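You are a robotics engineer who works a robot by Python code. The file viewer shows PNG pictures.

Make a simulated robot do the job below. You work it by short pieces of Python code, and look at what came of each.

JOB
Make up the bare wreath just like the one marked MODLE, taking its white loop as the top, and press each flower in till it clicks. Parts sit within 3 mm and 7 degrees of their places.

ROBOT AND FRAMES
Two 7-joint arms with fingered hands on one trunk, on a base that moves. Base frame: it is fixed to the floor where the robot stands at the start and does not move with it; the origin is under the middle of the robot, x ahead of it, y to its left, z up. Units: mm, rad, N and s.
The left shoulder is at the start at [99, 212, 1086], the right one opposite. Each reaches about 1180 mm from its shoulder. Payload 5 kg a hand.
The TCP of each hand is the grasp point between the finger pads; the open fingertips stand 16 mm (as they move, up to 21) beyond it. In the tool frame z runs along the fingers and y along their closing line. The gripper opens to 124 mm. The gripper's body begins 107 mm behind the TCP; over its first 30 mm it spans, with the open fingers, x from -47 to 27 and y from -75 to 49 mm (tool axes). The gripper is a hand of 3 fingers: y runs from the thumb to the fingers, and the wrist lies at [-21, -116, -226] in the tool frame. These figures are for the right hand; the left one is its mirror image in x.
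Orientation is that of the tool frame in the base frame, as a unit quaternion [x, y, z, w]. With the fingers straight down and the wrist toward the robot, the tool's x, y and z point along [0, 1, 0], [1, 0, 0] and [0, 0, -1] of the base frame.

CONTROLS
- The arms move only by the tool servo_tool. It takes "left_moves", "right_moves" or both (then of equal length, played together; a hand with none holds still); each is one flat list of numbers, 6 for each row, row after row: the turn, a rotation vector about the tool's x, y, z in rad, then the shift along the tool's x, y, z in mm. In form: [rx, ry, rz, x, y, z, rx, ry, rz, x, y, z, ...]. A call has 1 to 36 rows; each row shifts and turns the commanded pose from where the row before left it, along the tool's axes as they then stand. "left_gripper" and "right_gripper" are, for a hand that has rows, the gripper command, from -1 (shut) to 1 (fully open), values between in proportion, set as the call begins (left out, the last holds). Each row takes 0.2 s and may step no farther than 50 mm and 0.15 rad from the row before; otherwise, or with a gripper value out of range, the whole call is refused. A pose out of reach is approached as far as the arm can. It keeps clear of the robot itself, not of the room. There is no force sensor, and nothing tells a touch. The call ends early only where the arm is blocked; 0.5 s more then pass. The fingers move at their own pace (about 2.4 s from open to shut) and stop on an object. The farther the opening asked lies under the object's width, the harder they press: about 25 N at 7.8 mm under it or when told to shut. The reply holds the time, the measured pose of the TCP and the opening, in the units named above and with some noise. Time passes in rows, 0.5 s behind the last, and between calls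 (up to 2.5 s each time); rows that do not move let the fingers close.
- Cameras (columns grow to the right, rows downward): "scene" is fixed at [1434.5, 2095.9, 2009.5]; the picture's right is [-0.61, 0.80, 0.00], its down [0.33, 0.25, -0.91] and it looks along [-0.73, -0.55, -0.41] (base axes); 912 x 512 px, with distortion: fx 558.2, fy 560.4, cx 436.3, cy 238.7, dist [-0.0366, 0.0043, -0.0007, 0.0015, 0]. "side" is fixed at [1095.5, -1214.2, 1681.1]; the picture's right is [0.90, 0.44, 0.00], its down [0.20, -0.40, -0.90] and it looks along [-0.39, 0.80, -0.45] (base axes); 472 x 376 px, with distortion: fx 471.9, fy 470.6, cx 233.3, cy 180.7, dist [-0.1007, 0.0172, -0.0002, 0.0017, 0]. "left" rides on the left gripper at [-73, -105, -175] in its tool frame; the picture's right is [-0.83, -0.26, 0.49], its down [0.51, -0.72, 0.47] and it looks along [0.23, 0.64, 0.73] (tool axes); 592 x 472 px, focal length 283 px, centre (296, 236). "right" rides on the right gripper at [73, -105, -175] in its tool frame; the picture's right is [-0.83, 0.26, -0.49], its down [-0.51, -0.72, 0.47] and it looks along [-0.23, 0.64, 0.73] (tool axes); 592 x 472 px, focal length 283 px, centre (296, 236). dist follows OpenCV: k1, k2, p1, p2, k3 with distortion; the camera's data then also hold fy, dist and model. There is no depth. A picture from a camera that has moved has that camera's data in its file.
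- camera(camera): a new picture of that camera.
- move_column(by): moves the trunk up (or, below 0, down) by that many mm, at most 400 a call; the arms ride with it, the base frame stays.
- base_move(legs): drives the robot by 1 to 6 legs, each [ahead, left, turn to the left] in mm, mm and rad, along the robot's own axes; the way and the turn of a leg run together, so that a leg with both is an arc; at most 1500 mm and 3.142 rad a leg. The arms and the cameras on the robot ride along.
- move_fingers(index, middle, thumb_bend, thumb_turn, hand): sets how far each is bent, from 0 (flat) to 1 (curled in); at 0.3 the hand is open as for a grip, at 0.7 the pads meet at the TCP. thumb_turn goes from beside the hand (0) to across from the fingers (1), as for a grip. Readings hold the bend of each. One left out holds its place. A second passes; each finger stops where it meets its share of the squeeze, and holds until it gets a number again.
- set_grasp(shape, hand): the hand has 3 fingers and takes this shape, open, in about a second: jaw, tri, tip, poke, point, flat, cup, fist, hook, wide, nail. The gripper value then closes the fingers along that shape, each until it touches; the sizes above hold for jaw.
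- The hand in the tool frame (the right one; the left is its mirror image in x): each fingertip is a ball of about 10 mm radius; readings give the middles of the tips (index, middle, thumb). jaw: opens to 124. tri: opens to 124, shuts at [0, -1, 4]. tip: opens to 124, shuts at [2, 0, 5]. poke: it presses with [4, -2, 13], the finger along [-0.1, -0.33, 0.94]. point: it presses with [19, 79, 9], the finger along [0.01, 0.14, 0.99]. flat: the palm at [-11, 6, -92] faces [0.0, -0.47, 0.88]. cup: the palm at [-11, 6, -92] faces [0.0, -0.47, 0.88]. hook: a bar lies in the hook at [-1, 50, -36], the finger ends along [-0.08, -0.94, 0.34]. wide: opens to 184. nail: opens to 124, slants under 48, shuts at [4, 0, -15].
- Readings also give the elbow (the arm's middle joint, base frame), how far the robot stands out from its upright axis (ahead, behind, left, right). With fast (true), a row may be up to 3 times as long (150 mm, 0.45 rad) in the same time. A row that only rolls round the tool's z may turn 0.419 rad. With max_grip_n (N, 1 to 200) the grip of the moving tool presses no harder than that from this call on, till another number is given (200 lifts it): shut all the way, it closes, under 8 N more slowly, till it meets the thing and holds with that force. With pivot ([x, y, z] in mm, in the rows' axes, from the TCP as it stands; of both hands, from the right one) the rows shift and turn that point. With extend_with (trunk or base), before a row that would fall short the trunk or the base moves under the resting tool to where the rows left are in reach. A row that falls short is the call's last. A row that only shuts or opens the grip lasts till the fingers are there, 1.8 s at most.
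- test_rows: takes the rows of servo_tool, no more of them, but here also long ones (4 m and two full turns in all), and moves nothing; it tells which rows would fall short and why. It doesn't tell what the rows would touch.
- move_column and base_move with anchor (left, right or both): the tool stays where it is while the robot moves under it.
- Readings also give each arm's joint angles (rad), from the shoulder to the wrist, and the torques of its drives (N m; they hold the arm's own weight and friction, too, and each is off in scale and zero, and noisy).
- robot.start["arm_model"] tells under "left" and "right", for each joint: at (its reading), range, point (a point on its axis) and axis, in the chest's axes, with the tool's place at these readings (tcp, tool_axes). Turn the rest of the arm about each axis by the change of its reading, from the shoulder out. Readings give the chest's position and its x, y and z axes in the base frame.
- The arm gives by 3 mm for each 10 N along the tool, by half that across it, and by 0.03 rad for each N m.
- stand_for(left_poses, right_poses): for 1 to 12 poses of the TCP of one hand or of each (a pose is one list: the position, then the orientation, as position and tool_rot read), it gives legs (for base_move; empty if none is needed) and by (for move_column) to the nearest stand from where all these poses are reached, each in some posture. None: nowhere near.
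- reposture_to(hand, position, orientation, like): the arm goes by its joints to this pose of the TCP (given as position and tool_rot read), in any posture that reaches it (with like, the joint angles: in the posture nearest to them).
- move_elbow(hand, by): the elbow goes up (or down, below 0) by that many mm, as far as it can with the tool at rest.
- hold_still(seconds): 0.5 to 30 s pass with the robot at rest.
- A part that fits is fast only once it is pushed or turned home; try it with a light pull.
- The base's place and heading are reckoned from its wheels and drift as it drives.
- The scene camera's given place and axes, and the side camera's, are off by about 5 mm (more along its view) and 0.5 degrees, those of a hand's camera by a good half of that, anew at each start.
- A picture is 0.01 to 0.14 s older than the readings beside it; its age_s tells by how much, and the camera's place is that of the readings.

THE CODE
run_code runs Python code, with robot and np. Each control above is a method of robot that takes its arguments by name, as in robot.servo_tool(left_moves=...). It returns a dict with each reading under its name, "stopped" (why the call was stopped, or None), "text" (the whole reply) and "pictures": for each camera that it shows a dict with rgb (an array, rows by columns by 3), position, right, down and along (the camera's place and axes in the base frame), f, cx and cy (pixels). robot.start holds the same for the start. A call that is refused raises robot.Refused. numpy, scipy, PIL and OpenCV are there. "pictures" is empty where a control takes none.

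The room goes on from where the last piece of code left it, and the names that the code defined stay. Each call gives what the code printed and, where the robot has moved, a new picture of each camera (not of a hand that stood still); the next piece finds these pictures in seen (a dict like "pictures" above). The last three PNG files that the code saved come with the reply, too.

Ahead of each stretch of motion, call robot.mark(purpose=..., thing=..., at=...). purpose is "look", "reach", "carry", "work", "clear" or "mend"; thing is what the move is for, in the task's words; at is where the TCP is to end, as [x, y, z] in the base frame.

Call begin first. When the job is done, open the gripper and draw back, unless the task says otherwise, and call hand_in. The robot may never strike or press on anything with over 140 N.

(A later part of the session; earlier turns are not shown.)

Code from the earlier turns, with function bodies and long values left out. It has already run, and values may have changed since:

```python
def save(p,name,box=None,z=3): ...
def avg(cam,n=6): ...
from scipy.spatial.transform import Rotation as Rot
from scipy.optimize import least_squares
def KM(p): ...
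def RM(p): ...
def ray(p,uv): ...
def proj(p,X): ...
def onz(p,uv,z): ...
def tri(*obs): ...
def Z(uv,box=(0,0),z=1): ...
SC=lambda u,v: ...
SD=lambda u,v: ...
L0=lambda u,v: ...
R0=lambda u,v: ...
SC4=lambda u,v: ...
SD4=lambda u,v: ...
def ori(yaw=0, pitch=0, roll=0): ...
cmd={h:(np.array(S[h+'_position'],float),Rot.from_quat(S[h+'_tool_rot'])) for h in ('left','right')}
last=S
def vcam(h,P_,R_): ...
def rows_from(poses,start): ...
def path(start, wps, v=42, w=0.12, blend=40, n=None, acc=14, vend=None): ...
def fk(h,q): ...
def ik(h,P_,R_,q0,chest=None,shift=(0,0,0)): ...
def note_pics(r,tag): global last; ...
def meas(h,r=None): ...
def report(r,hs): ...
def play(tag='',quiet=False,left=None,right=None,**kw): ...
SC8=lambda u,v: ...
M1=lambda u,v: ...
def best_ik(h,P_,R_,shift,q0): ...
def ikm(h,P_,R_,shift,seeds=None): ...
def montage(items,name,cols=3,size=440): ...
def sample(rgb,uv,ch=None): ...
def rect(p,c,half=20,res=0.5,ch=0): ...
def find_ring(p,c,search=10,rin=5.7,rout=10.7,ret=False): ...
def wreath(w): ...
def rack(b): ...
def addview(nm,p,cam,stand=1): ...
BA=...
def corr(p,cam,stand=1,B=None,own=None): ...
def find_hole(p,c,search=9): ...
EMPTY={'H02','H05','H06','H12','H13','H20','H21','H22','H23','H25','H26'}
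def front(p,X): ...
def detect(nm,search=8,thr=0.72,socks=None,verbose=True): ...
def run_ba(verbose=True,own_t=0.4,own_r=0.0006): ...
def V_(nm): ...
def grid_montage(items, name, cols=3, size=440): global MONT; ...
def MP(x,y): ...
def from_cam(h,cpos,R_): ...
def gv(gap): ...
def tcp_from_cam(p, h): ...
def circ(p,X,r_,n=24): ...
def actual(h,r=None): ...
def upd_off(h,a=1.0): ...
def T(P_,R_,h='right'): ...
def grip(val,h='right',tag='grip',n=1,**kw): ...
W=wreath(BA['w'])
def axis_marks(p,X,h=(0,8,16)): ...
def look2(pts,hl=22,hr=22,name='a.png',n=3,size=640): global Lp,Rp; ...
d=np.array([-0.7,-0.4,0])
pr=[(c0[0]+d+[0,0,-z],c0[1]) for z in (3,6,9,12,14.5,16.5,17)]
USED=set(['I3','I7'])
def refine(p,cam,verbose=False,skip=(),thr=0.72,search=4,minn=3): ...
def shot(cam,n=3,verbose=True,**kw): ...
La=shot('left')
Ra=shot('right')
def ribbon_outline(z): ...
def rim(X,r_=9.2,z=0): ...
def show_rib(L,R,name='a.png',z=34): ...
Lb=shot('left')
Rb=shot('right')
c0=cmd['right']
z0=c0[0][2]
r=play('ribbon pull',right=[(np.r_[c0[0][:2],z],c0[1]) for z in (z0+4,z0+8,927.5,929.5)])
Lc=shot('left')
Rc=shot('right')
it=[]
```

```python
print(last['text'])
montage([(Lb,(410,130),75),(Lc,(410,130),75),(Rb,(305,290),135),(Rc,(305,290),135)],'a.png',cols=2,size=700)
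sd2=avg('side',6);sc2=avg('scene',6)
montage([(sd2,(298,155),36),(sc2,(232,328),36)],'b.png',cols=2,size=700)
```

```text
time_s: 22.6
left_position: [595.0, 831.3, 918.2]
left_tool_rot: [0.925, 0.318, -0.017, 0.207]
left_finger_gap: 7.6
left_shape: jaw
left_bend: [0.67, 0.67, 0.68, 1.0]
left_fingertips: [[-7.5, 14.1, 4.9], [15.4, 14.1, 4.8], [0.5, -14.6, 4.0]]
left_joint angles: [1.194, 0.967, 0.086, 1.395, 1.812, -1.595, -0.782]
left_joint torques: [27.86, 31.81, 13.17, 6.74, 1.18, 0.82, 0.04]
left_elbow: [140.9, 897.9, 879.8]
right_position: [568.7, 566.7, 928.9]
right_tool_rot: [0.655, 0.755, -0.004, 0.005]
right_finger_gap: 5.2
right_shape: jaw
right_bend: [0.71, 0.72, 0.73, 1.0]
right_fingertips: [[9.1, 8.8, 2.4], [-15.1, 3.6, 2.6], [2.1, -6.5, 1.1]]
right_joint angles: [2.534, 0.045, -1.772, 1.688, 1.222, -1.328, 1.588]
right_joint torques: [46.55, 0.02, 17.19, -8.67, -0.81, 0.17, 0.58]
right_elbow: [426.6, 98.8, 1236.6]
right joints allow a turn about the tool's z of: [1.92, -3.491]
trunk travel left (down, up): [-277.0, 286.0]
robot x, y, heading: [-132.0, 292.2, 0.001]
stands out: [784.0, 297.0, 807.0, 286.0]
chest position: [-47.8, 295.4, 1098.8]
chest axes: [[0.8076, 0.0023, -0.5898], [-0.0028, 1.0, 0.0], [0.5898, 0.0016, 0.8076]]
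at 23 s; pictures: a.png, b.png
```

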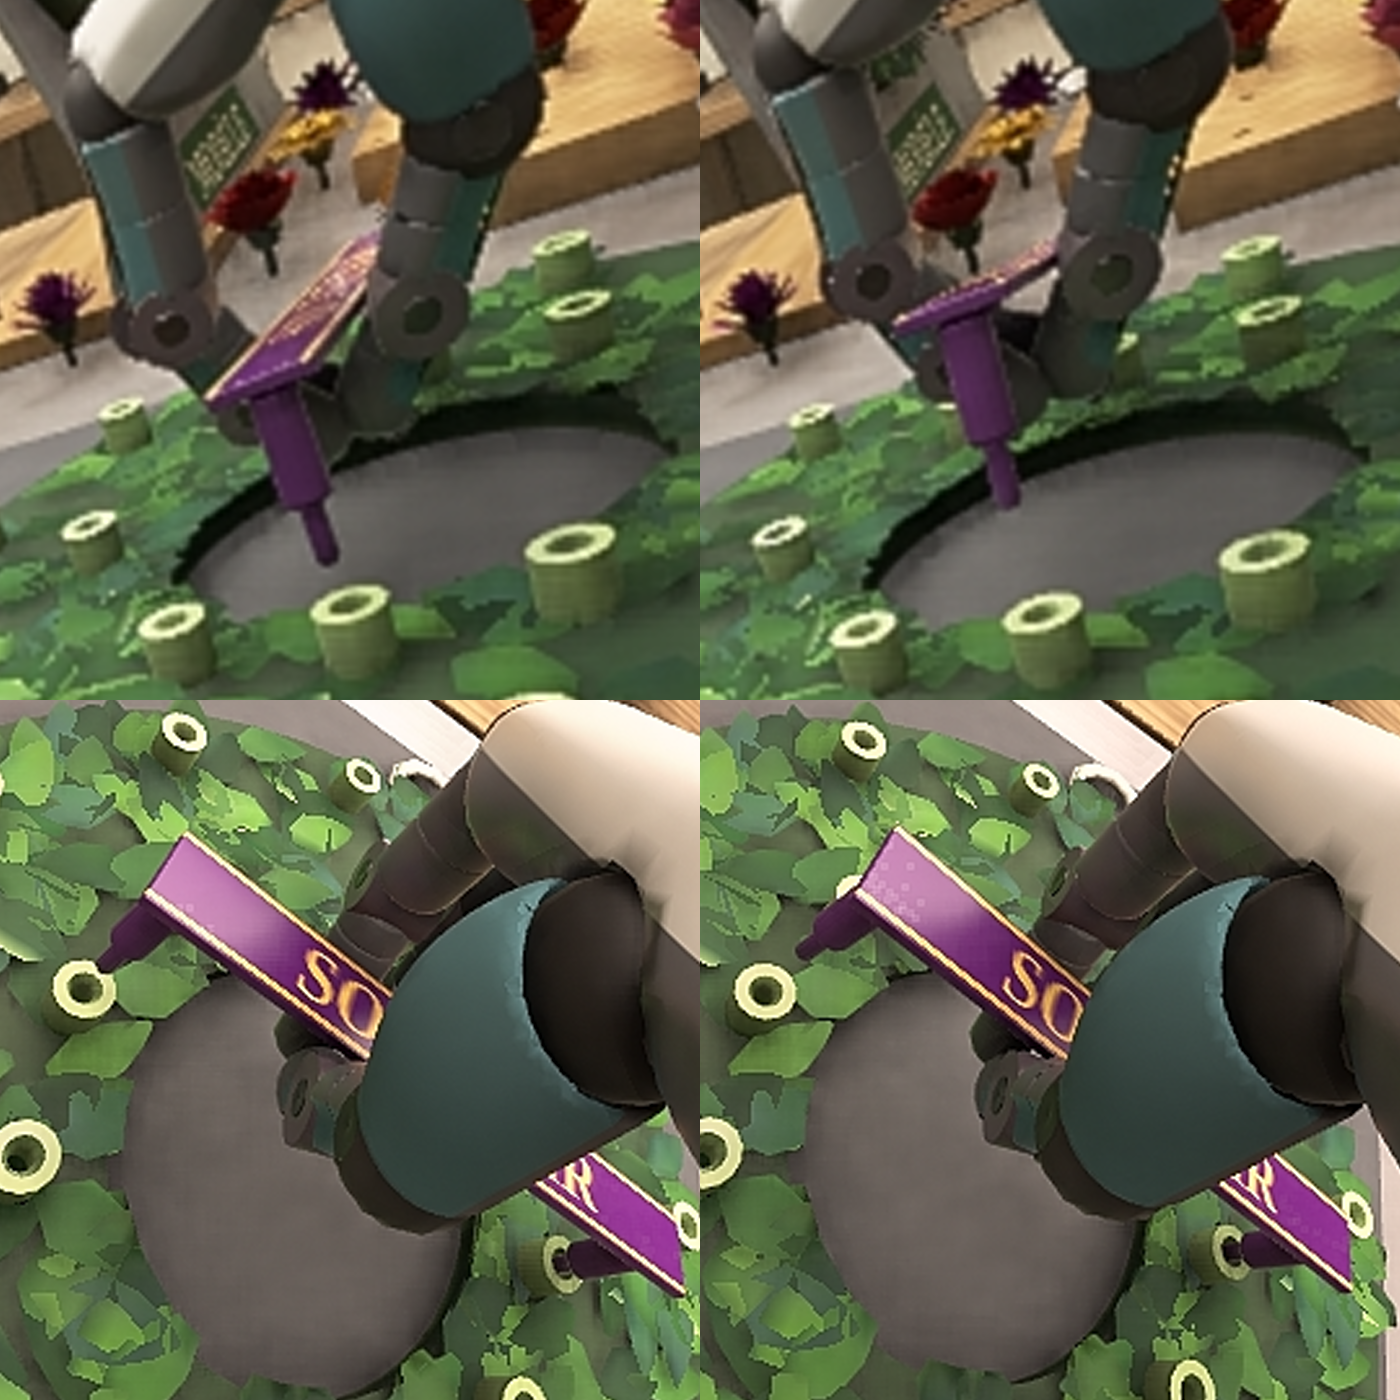

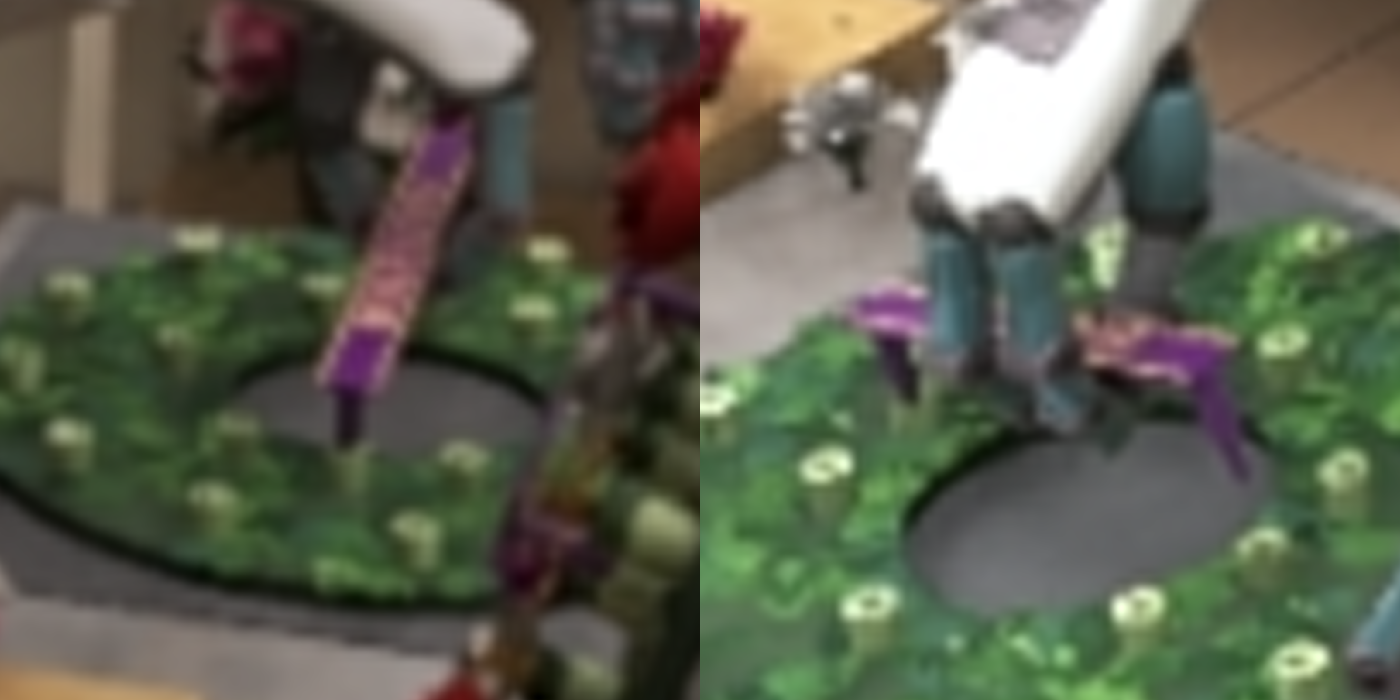

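```python
def fit_wreath(raws,search=8,thr=0.72,verbose=True,prior=(3,3,0.02)):
    # raws: list of (picture,cam); fits wreath x,y,yaw with each picture's own small pose error
    global W
    for it in range(2):
        W_=wreath(BA['w']); Hh=rack(BA['b']); obs=[]
        for p,cam in raws:
            q=corr(p,cam); o=[]
            for k,X in W_.items():
                if k in USED or not front(q,X): continue
                f=find_ring(q,X,search=search if it==0 else 4,rin=4.7,rout=9.3)
                if f and f[1]>thr: o.append((k,f[0]))
            for k,X in Hh.items():
                if k in EMPTY and front(q,X) and cam=='right':
                    f=find_hole(q,X,search=4)
                    if f and f[1]>0.8: o.append((k,f[0]))
            obs.append(o)
        w0=BA['w'].copy()
        def res(x):
            w=w0.copy();w[[0,1,3]]+=x[:3];P={**wreath(w),**Hh};out=[x[:3]/np.array(prior)]
            for i,((p,cam),o) in enumerate(zip(raws,obs)):
                c=x[3+6*i:9+6*i]; out.append(c/np.r_[[.5]*3,[.001]*3])
                if o:
                    e=((np.atleast_2d(proj(corr(p,cam,own=c),[P[k] for k,_ in o]))-np.array([u for _,u in o]))/0.15).ravel()
                    out.append(np.sign(e)*np.sqrt(8*(np.sqrt(1+e**2/4)-1)))
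            return np.concatenate(out)
        s=least_squares(res,np.zeros(3+6*len(raws)),x_scale='jac'); BA['w'][[0,1,3]]+=s.x[:3]
        if verbose: print(' wreath moved',s.x[:2],np.degrees(s.x[2]).round(2),'marks',[len(o) for o in obs],'cost %.1f'%s.cost)
    W=wreath(BA['w'])
    out=[]
    for i,(p,cam) in enumerate(raws):
        q=corr(p,cam,own=s.x[3+6*i:9+6*i]); q['raw']=p; out.append(q)
    return out
W_START=BA['w'].copy()
USED={'I3'}
Lc,Rc=fit_wreath([(Lc['raw'],'left'),(Rc['raw'],'right')])
print(BA['w'],np.degrees(BA['w'][3]))
grid_montage([(Lc,(400,150),28,proj(Lc,rim(W['I7']))),(Rc,(222,232),32,proj(Rc,rim(W['I7']))),(Rc,(395,365),32,proj(Rc,rim(W['I3']))),(corr(sd2,'side'),(298,157),20)],'a.png',cols=2,size=640)
```

```text
wreath moved [1.4 3.9] 0.36 marks [11, 10] cost 10.4
 wreath moved [0.  0.1] 0.02 marks [11, 10] cost 9.0
[571.2 548.6 892.8   0.1 159.6  94.8  91.8] 6.726505749855259
at 23 s; pictures: a.png
```

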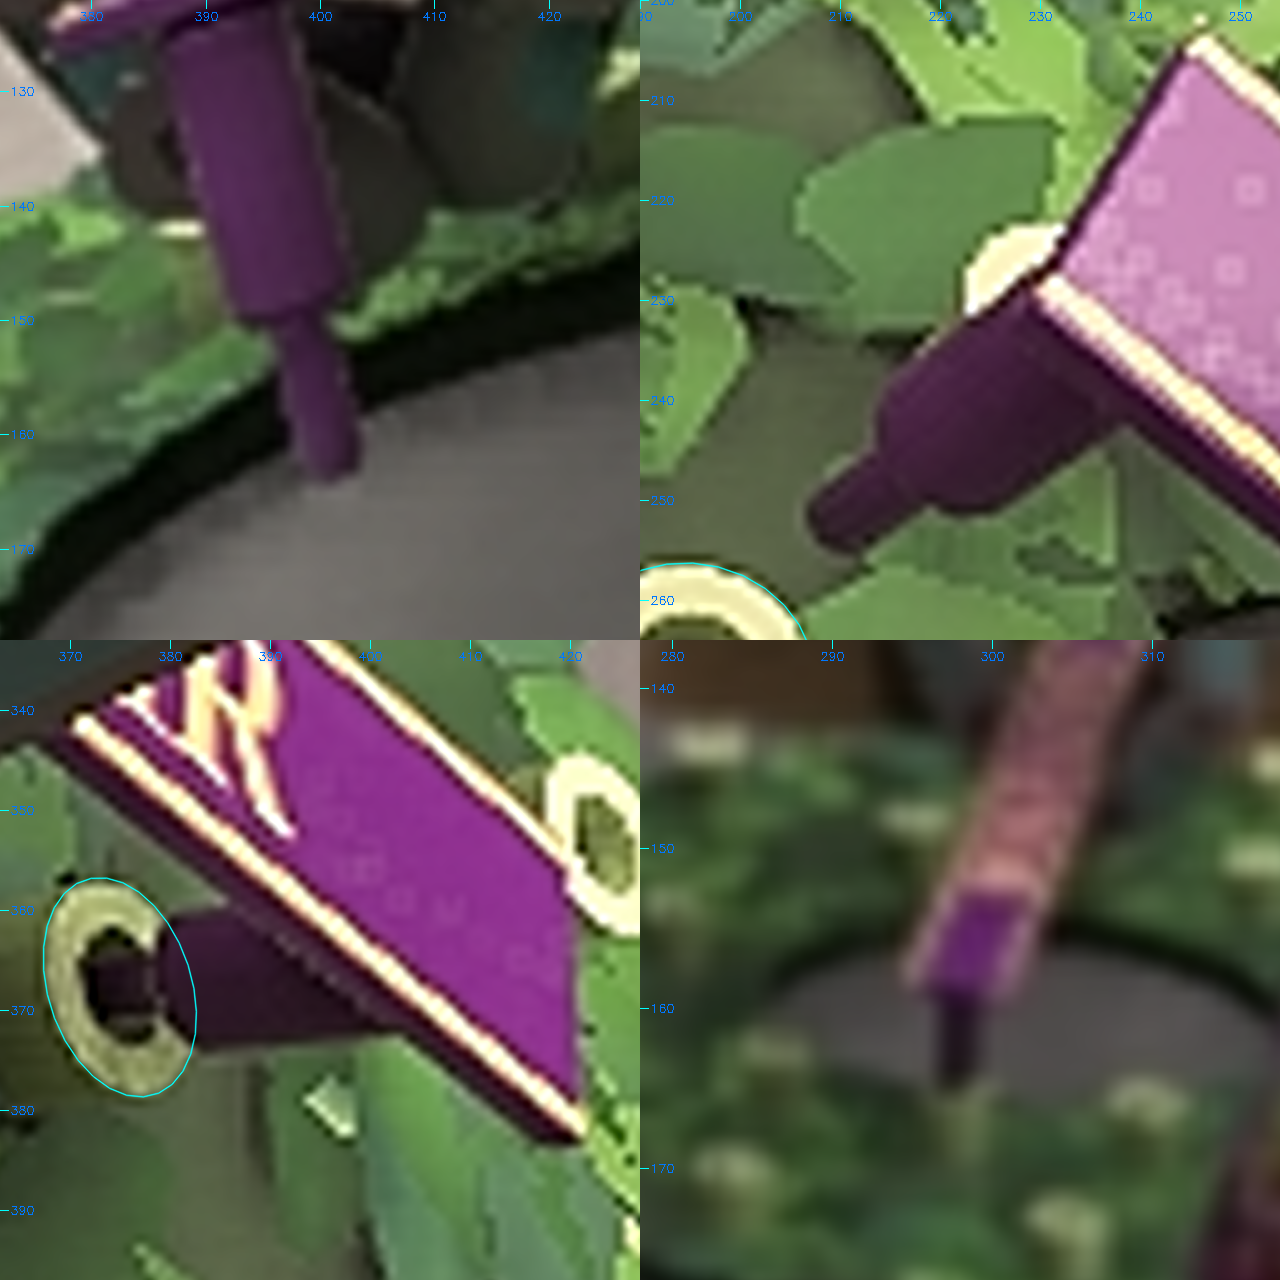

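```python
tS=tri(MP(327,472),MP(842,520));print(tS,tS[0]-W['I7'],tS[0]-W['I3'],np.linalg.norm(tS[0]-W['I3']))
sh=tri(MP(292,308),MP(955,440));print('shoulder',sh, sh[0]-tS[0])
print('corner',tri(MP(48,32),MP(1203,33)))
print('previous state')
grid_montage([(Lb,(402,160),28,proj(Lb,rim(wreath(W_START)['I7']))),(Rb,(222,232),32),(Rb,(395,365),32)],'a.png',cols=3,size=460)
```

```text
(array([562.9, 636.8, 920.7]), array([0.1, 0.1])) [ 2.4 -3.  27.9] [-19.1 179.3  27.9] 182.49577522045138
shoulder (array([563.5, 633.5, 936.5]), array([0.1, 0.1])) [ 0.7 -3.3 15.8]
corner (array([577.6, 636.1, 968.8]), array([0., 0.]))
previous state
at 23 s; pictures: a.png
```

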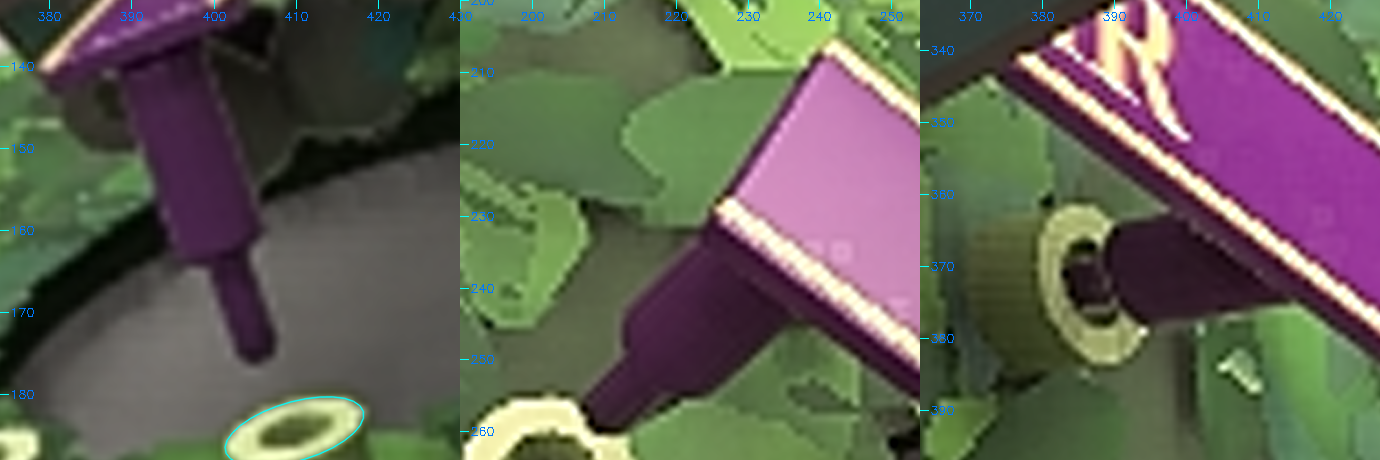

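```python
def swing(c0,piv,rotvec_deg,shift=(0,0,0),n=6):
    out=[]
    for t in (np.arange(1,n+1)/n):
        t=0.5*t+0.5*(3*t*t-2*t**3)
        Q=Rot.from_rotvec(np.radians(rotvec_deg)*t); out.append((piv+Q.apply(c0[0]-piv)+np.array(shift)*t,Q*c0[1]))
    return out
u=(W['I7']-W['I3']);u/=np.linalg.norm(u); ax=np.cross([0,0,1.],u)   # + about ax lowers the S end
piv=W['I3']+[0,0,-3]
rv=ax*7.4+np.array([0,0,0.7])
Q=Rot.from_rotvec(np.radians(rv));print(piv+Q.apply(tS[0]-piv)-W['I7'])
pr=swing(cmd['right'],piv,rv,n=7);print(pr[-1][0])
robot.mark(purpose='mend',thing='SOUVENIR ribbon',at=pr[-1][0].tolist())
r=play('ribbon swing',right=pr);print(r['right_joint torques'],r['right_fingertips'])
Ld,Rd=fit_wreath([(avg('left',3),'left'),(avg('right',3),'right')])
grid_montage([(Ld,(402,160),36,proj(Ld,rim(W['I7'])),axis_marks(Ld,W['I7'])),(Rd,tuple(proj(Rd,W['I7']+[0,0,20])),32,proj(Rd,rim(W['I7'])),axis_marks(Rd,W['I7'])),(Rd,tuple(proj(Rd,W['I3']+[0,0,20])),32,proj(Rd,rim(W['I3']))),(Ld,(410,130),75)],'a.png',cols=2,size=640)
```

```text
[-0.1 -0.8  4.4]
[566.2 571.8 914.9]
right at [568.1 572.6 915.5] err [1.9 0.8 0.6] rot err(base,deg) [0.05, -0.14, -0.15] gap 3.5 t 24.5 stopped None
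[45.06, -0.01, 15.61, -8.52, -0.37, -0.53, 0.6] [[8.1, 9.5, 4.5], [-14.8, 5.6, 4.0], [2.1, -6.5, 1.1]]
 wreath moved [ 0.4 -0. ] 0.07 marks [14, 8] cost 12.5
 wreath moved [0. 0.] 0.0 marks [14, 8] cost 12.5
at 25 s; pictures: scene, right, side, a.png
```

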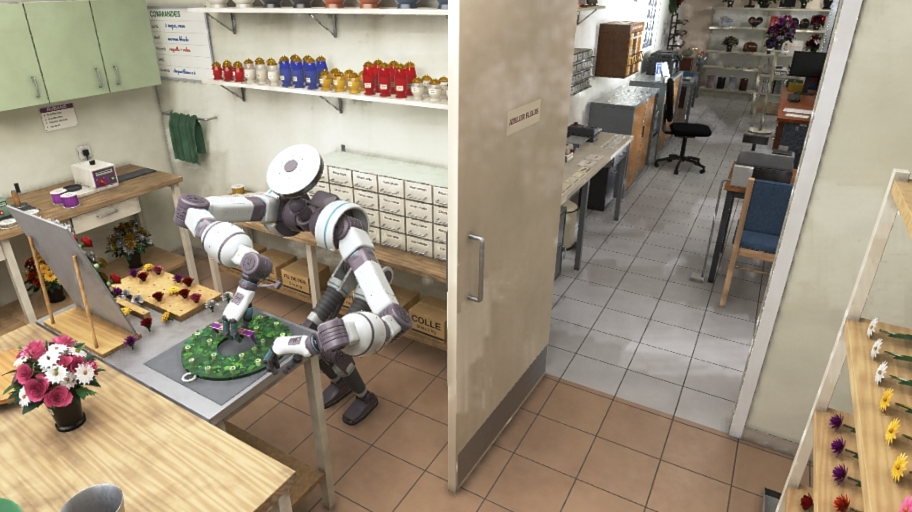

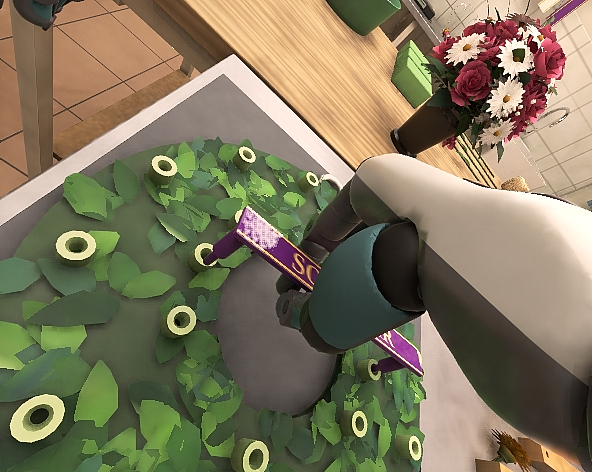

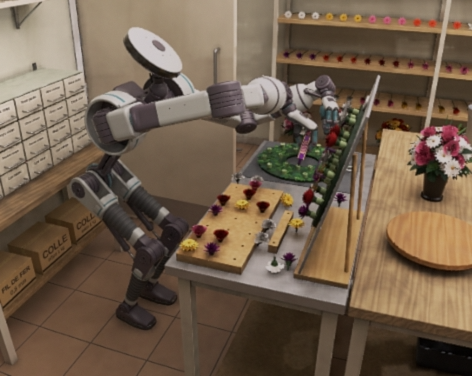

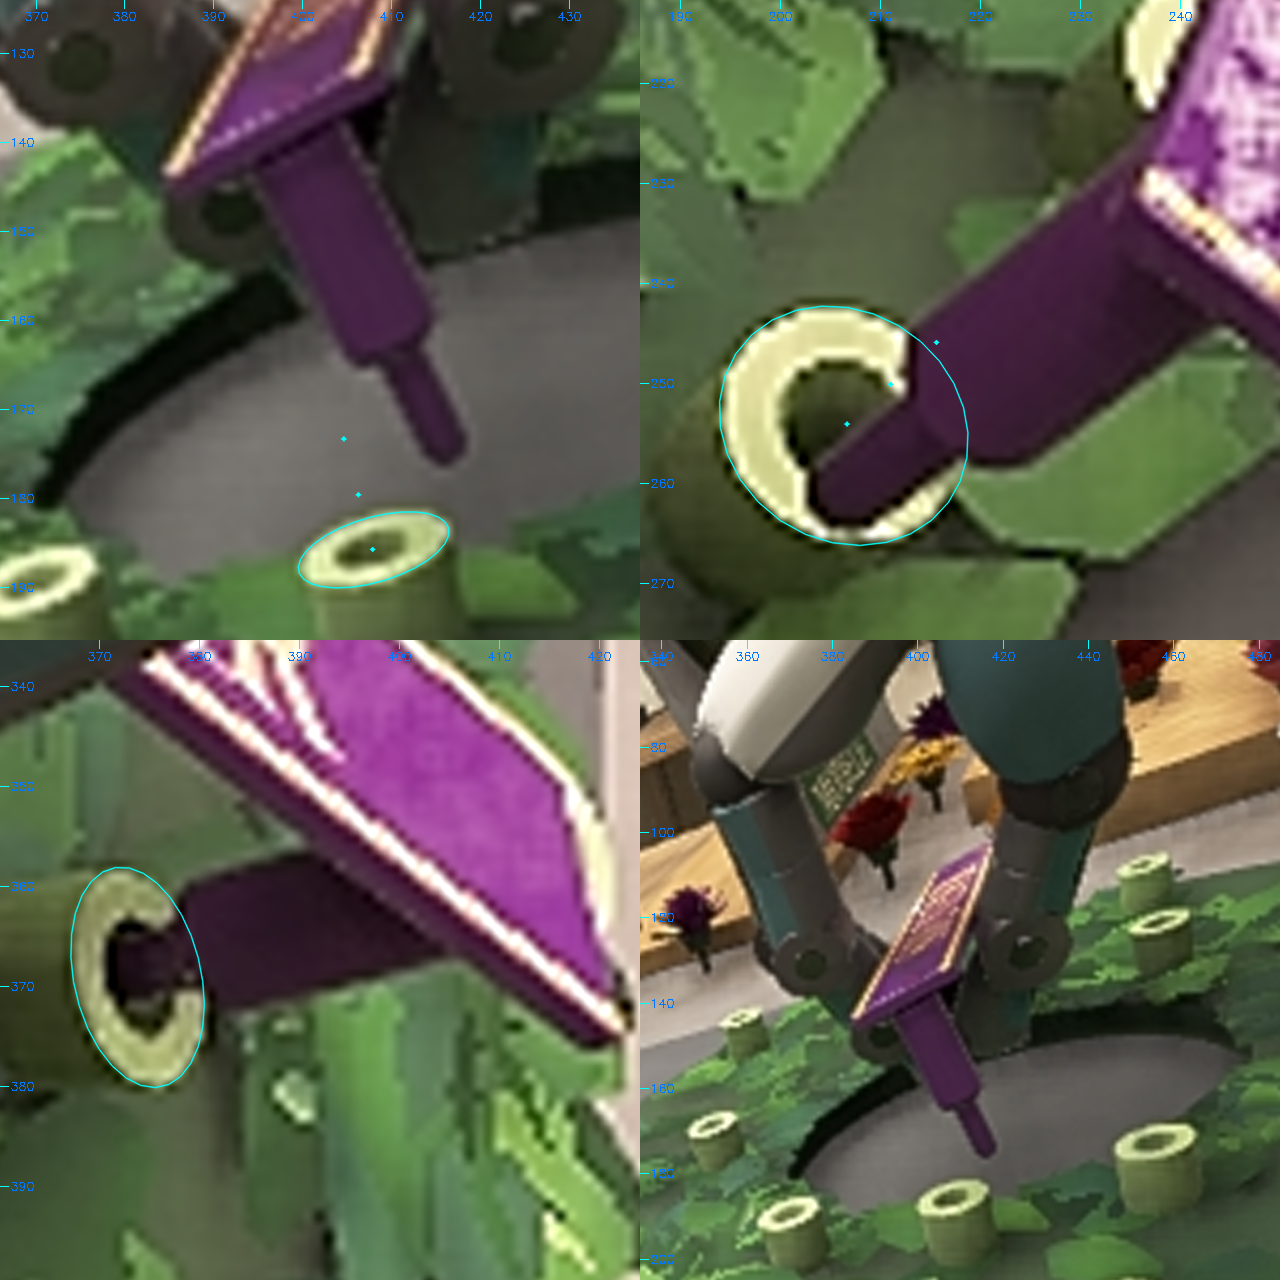

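```python
tS=tri(MP(449,452),MP(838,502));print(tS,tS[0]-W['I7'])
sh=tri(MP(391,342),MP(965,410));print('shoulder',sh, sh[0]-tS[0])
print('corner',tri(MP(380,72),MP(1142,182)))
print(actual('right')[0],W['I7'],W['I3'])
```

```text
(array([549.7, 637.3, 903.5]), array([0., 0.])) [-11.1  -2.5  10.7]
shoulder (array([553.1, 636.1, 918.5]), array([0.7, 0.7])) [ 3.4 -1.2 15. ]
corner (array([547.4, 639.8, 953.7]), array([1., 1.]))
[567.3 572.1 915.3] [560.8 639.8 892.8] [582.5 457.5 892.8]
at 25 s; pictures: none, as the robot has not moved
```

```python
piv=W['I3']+[0,0,-3]
rv=ax*2.0+np.array([0,0,-3.4])
Q=Rot.from_rotvec(np.radians(rv));print(piv+Q.apply(tS[0]-piv)-W['I7'])
pr=swing(cmd['right'],piv,rv,n=6);print(pr[-1][0])
robot.mark(purpose='mend',thing='SOUVENIR ribbon',at=pr[-1][0].tolist())
r=play('ribbon swing2',right=pr);print(r['right_joint torques'],r['right_fingertips'])
def ribview():
    global Ld,Rd
    Ld,Rd=fit_wreath([(avg('left',3),'left'),(avg('right',3),'right')])
    grid_montage([(Ld,(404,165),32,proj(Ld,rim(W['I7'])),axis_marks(Ld,W['I7'])),(Rd,tuple(proj(Rd,W['I7']+[0,0,20])),32,proj(Rd,rim(W['I7'])),axis_marks(Rd,W['I7'])),(Rd,tuple(proj(Rd,W['I3']+[0,0,20])),32,proj(Rd,rim(W['I3']))),(Ld,(410,130),75)],'a.png',cols=2,size=560)
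ribview()
```

```text
[-0.4 -0.5  4.3]
[573.  573.3 910.8]
right at [573.6 574.2 911. ] err [0.6 0.9 0.2] rot err(base,deg) [-0.06, -0.13, 0.09] gap 2.0 t 26.2 stopped None
[46.45, -0.93, 15.61, -4.06, -0.57, -0.49, 0.64] [[9.0, 8.3, 3.1], [-14.8, 5.6, 4.0], [1.9, -6.9, 2.1]]
 wreath moved [0.2 0. ] -0.0 marks [14, 7] cost 11.1
 wreath moved [ 0. -0.] 0.0 marks [14, 7] cost 11.2
at 26 s; pictures: scene, right, side, a.png
```

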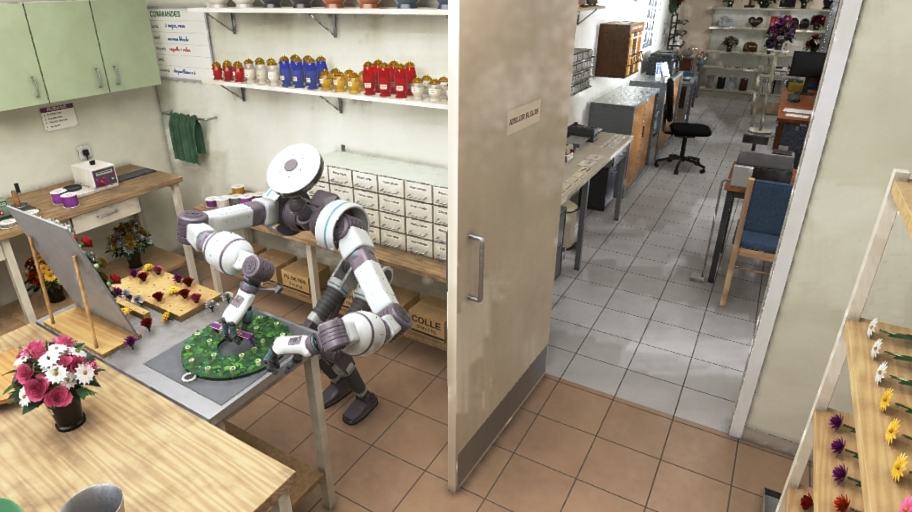

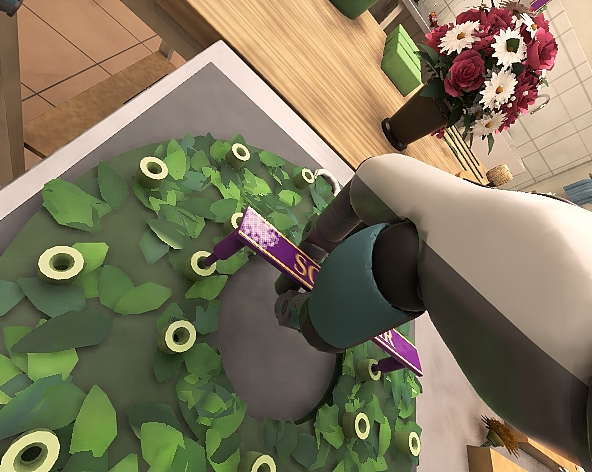

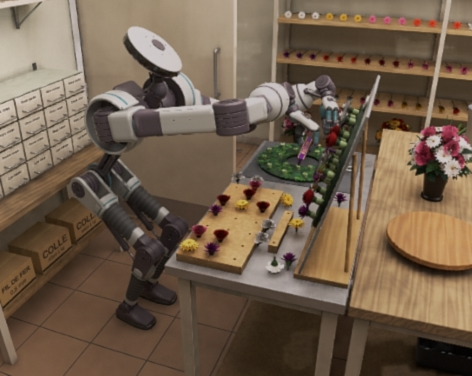

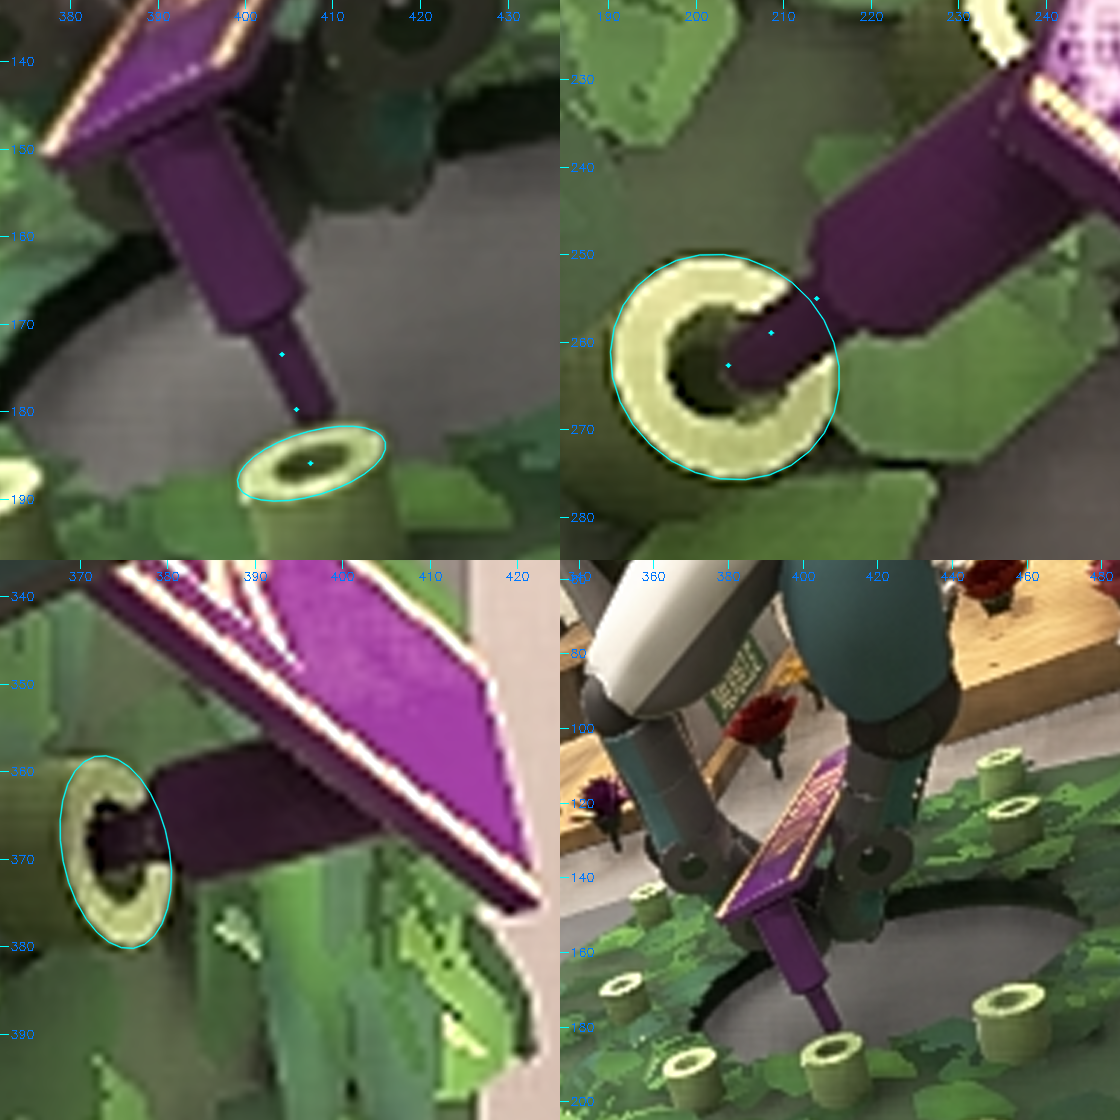

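```python
tS=tri(MP(320,412),MP(752,366));print(tS,tS[0]-W['I7'])
sh=tri(MP(261,310),MP(870,275));print('shoulder',sh, sh[0]-tS[0])
print(actual('right')[0])
```

```text
(array([558.4, 639.2, 899.6]), array([0., 0.])) [-2.6 -0.6  6.8]
shoulder (array([562.2, 638.6, 914.6]), array([0.3, 0.3])) [ 3.8 -0.7 14.9]
[573.4 573.7 910.4]
at 26 s; pictures: none, as the robot has not moved
```

```python
c0=cmd['right']
pr=[(c0[0]+np.array(d),c0[1]) for d in ([1.5,0.3,-1],[2.0,0.5,-2.5],[2.0,0.6,-4.5],[1.8,0.7,-6.2],[1.5,0.7,-7.2])]
robot.mark(purpose='mend',thing='SOUVENIR ribbon',at=pr[-1][0].tolist())
r=play('ribbon lower',right=pr);print(r['right_joint torques'],r['right_fingertips'])
ribview()
```

```text
right at [574.6 574.2 903.6] err [ 0.1  0.2 -0. ] rot err(base,deg) [-0.06, -0.13, 0.09] gap 1.9 t 27.7 stopped None
[45.74, -2.11, 16.31, -3.3, -0.39, -0.5, 0.73] [[8.2, 8.3, 4.4], [-14.8, 5.6, 4.0], [1.9, -6.9, 2.1]]
 wreath moved [-0.4  0.4] 0.01 marks [13, 7] cost 15.4
 wreath moved [-0.  0.] 0.0 marks [13, 7] cost 14.4
at 28 s; pictures: scene, right, side, a.png
```

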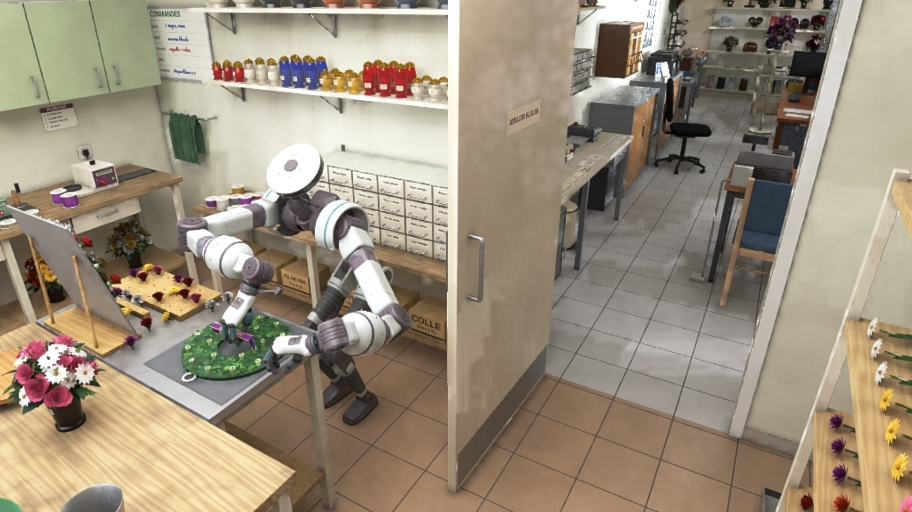

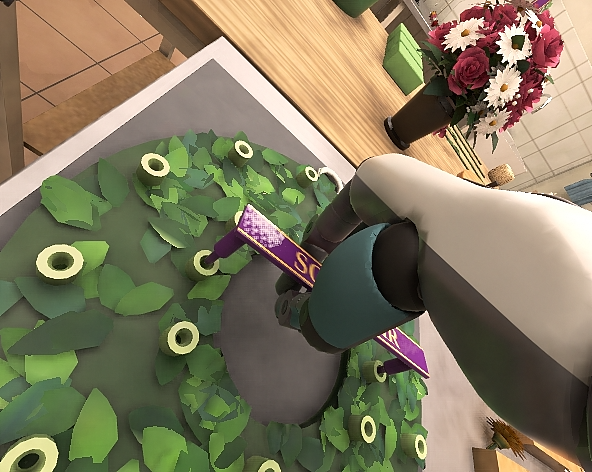

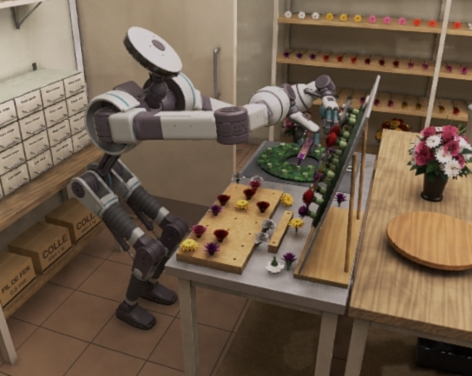

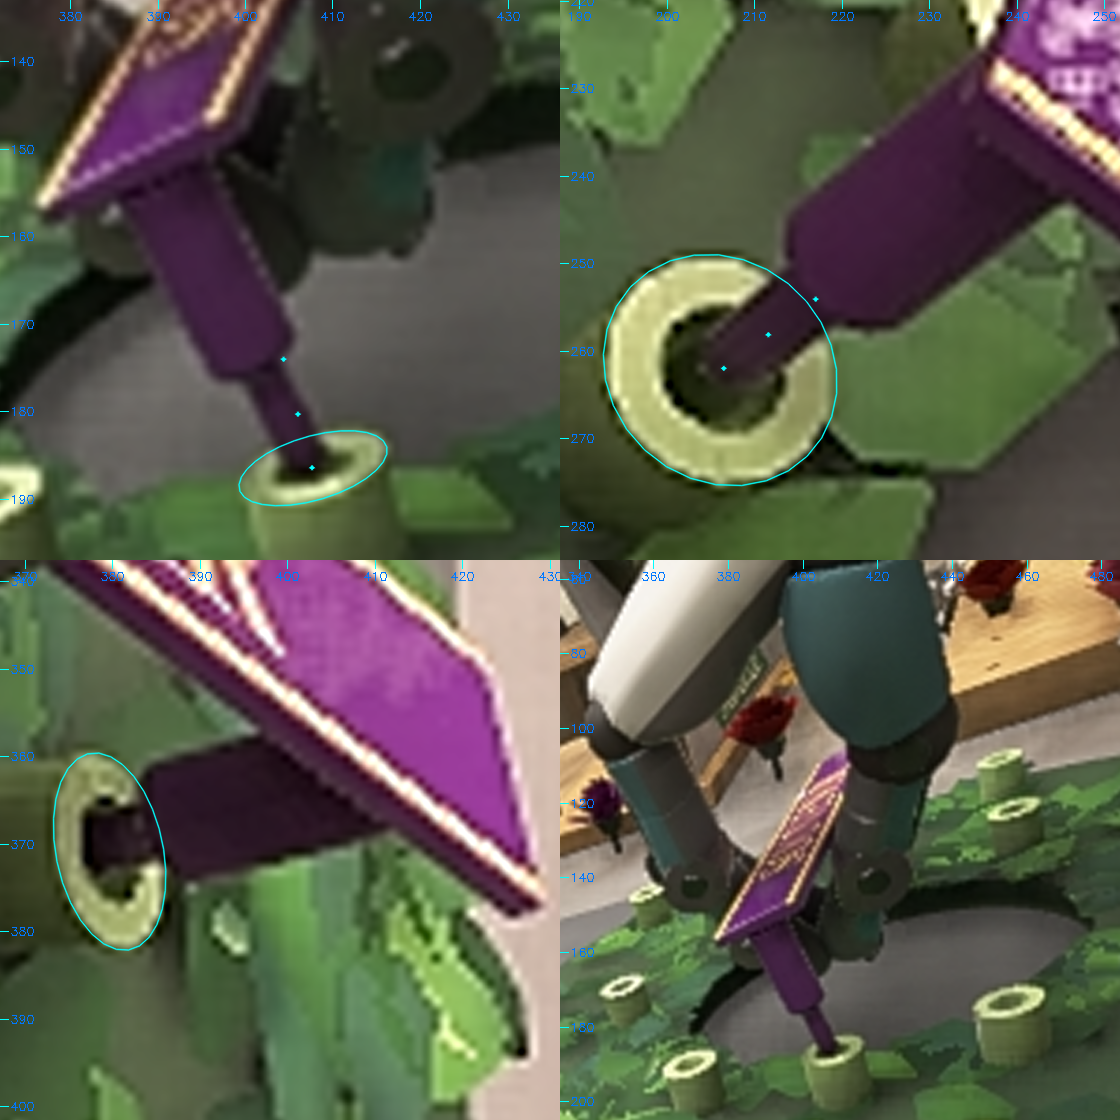

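```python
c0=cmd['right']
pr=[(c0[0]+np.array(d),c0[1]) for d in ([0,0,-1.5],[-0.5,0,-3],[-1.5,-0.1,-4.2],[-3,-0.3,-5.3],[-4.5,-0.5,-6.4],[-6,-0.7,-7.5],[-7.5,-0.8,-9],[-8.5,-0.9,-10.5])]
robot.mark(purpose='mend',thing='SOUVENIR ribbon',at=pr[-1][0].tolist())
r=play('ribbon upright',right=pr);print(r['right_joint torques'],r['right_fingertips'])
ribview()
```

```text
right at [566.1 572.  893. ] err [ 0.1 -1.1 -0.1] rot err(base,deg) [-0.06, -0.13, 0.09] gap 0.0 t 29.7 stopped None
[46.28, -2.07, 16.57, -2.59, -0.69, -0.75, 0.67] [[8.2, 8.3, 4.4], [-14.6, 3.8, 2.8], [1.7, -6.1, 1.5]]
 wreath moved [ 0.6 -0.8] -0.01 marks [13, 6] cost 8.7
 wreath moved [ 0. -0.] -0.0 marks [13, 6] cost 9.1
at 30 s; pictures: scene, right, side, a.png
```

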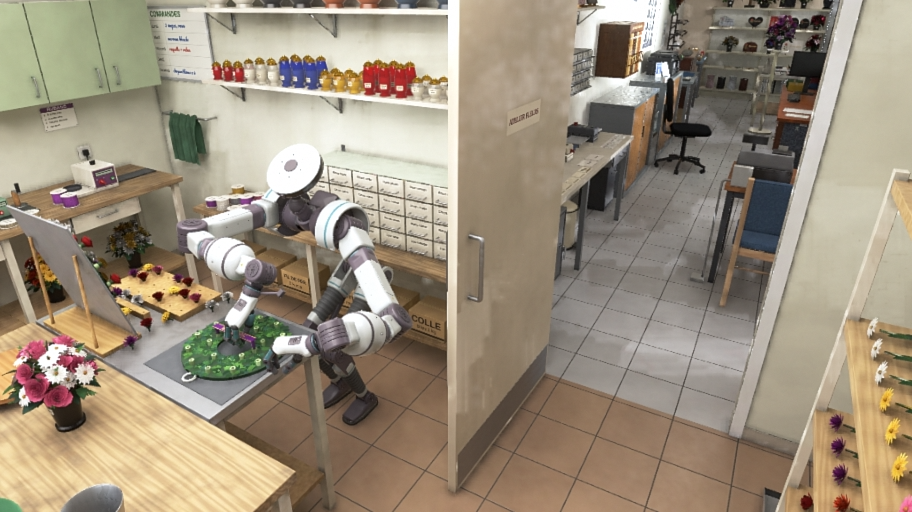

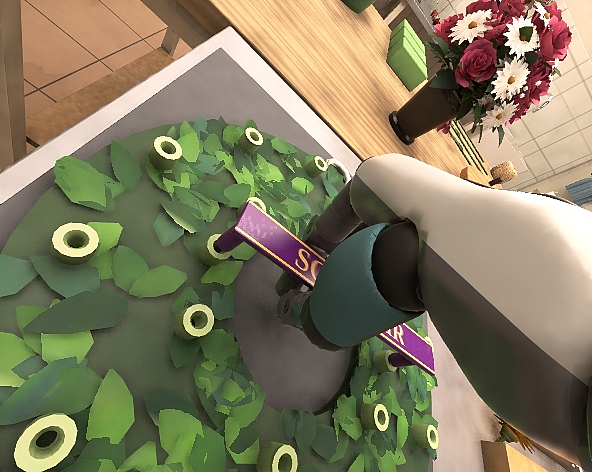

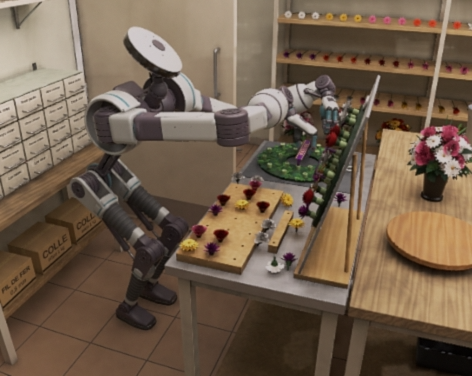

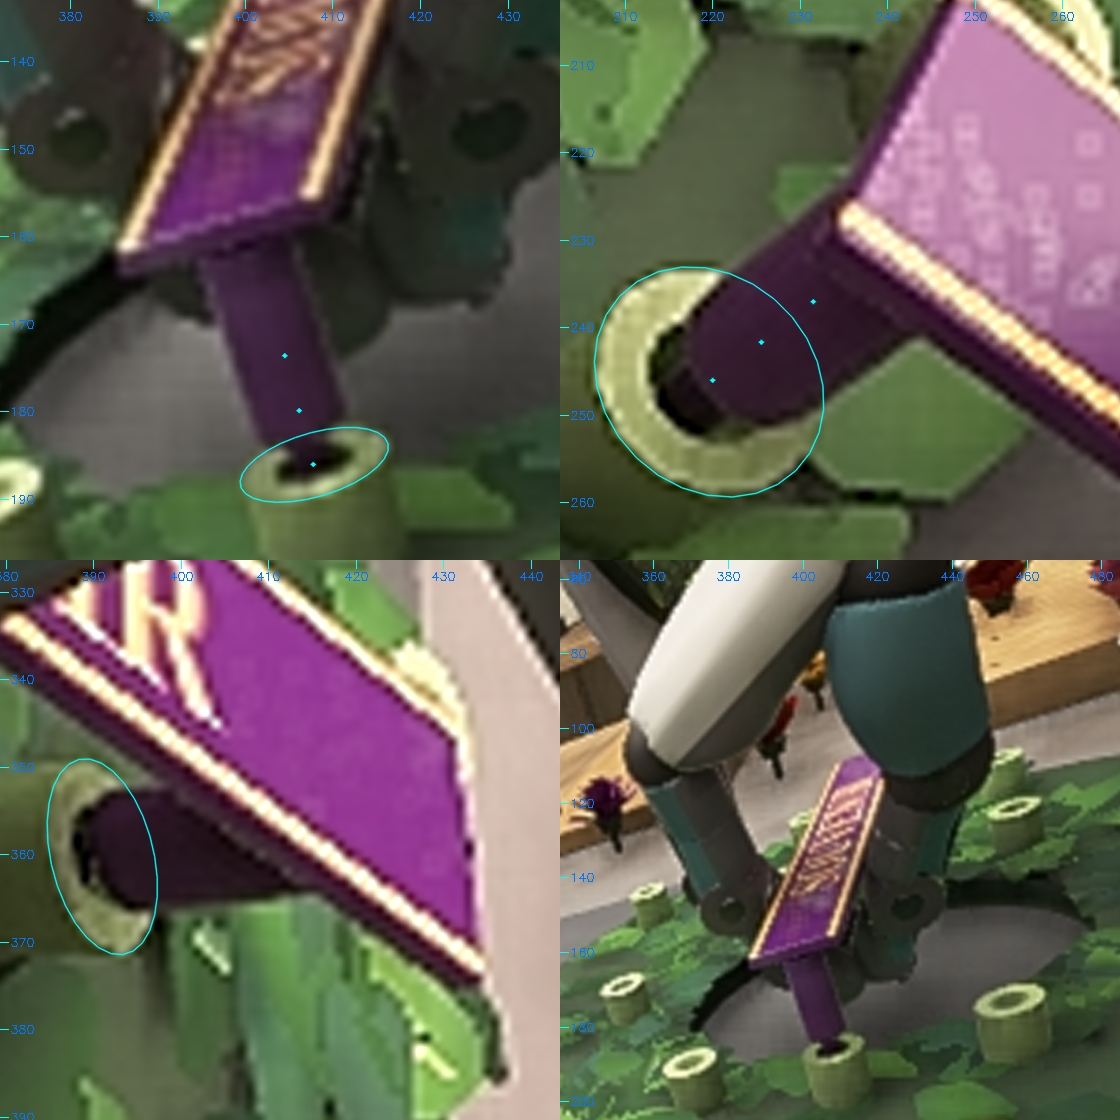

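```python
robot.mark(purpose='clear',thing='SOUVENIR ribbon',at=[565,600,965])
r=grip(gv(52))
c0=cmd['right']
Rp_=ori(20)
tip_off=Rp_.apply([4,-2,13])
PS=np.r_[W['I7'][:2],W['I7'][2]+33.5]+u*(-1)
pr=path(c0,[(c0[0]+[2.5,0,58],ori(6.5)),T(PS+[0,0,28]-tip_off,Rp_)],v=30,blend=12)
print([p[0].round(0).tolist() for p in pr])
r=play('above S',right=pr)
r=robot.set_grasp(shape='poke',hand='right');note_pics(r,'poke');print(r['right_fingertips'],r['right_finger_gap'],r['right_bend'])
USED={'I3','I7'}
Ld,Rd=fit_wreath([(avg('left',3),'left'),(avg('right',3),'right')])
A=actual('right');print(A[0], A[0]+A[1].apply(r['right_fingertips'])-PS)
show_rib(Ld,Rd,z=33.5);save(Ld,'b.png',(290,20,592,240),4)
```

```text
right at [566.2 572.  893.1] err [ 0.2 -1.1 -0. ] rot err(base,deg) [-0.06, -0.13, 0.09] gap 51.4 t 31.0 stopped None
  tips [[7.7, 35.8, 5.0], [-15.7, 35.1, 4.8], [-0.2, -36.5, 4.9]]
[[566.0, 573.0, 905.0], [568.0, 573.0, 929.0], [568.0, 578.0, 951.0], [566.0, 601.0, 958.0], [565.0, 624.0, 964.0], [564.0, 636.0, 967.0]]
right at [563.6 637.  968.5] err [-0.3  1.   1.2] rot err(base,deg) [-0.26, -0.38, -0.05] gap 51.7 t 32.6 stopped None
[[4.0, 5.3, 5.0], [-13.2, -4.0, -54.2], [15.2, -1.0, -44.2]] 0.0 [0.69, 0.91, 1.0, 0.92]
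 wreath moved [-0.4  0.2] 0.0 marks [14, 8] cost 14.7
 wreath moved [-0.  0.] -0.0 marks [14, 8] cost 15.1
[563.3 635.9 968.3] [[  5.7   3.   37. ]
 [  2.5 -16.2  96.2]
 [ -4.2  11.5  86.1]]
at 34 s; pictures: scene, right, side, a.png, b.png
```

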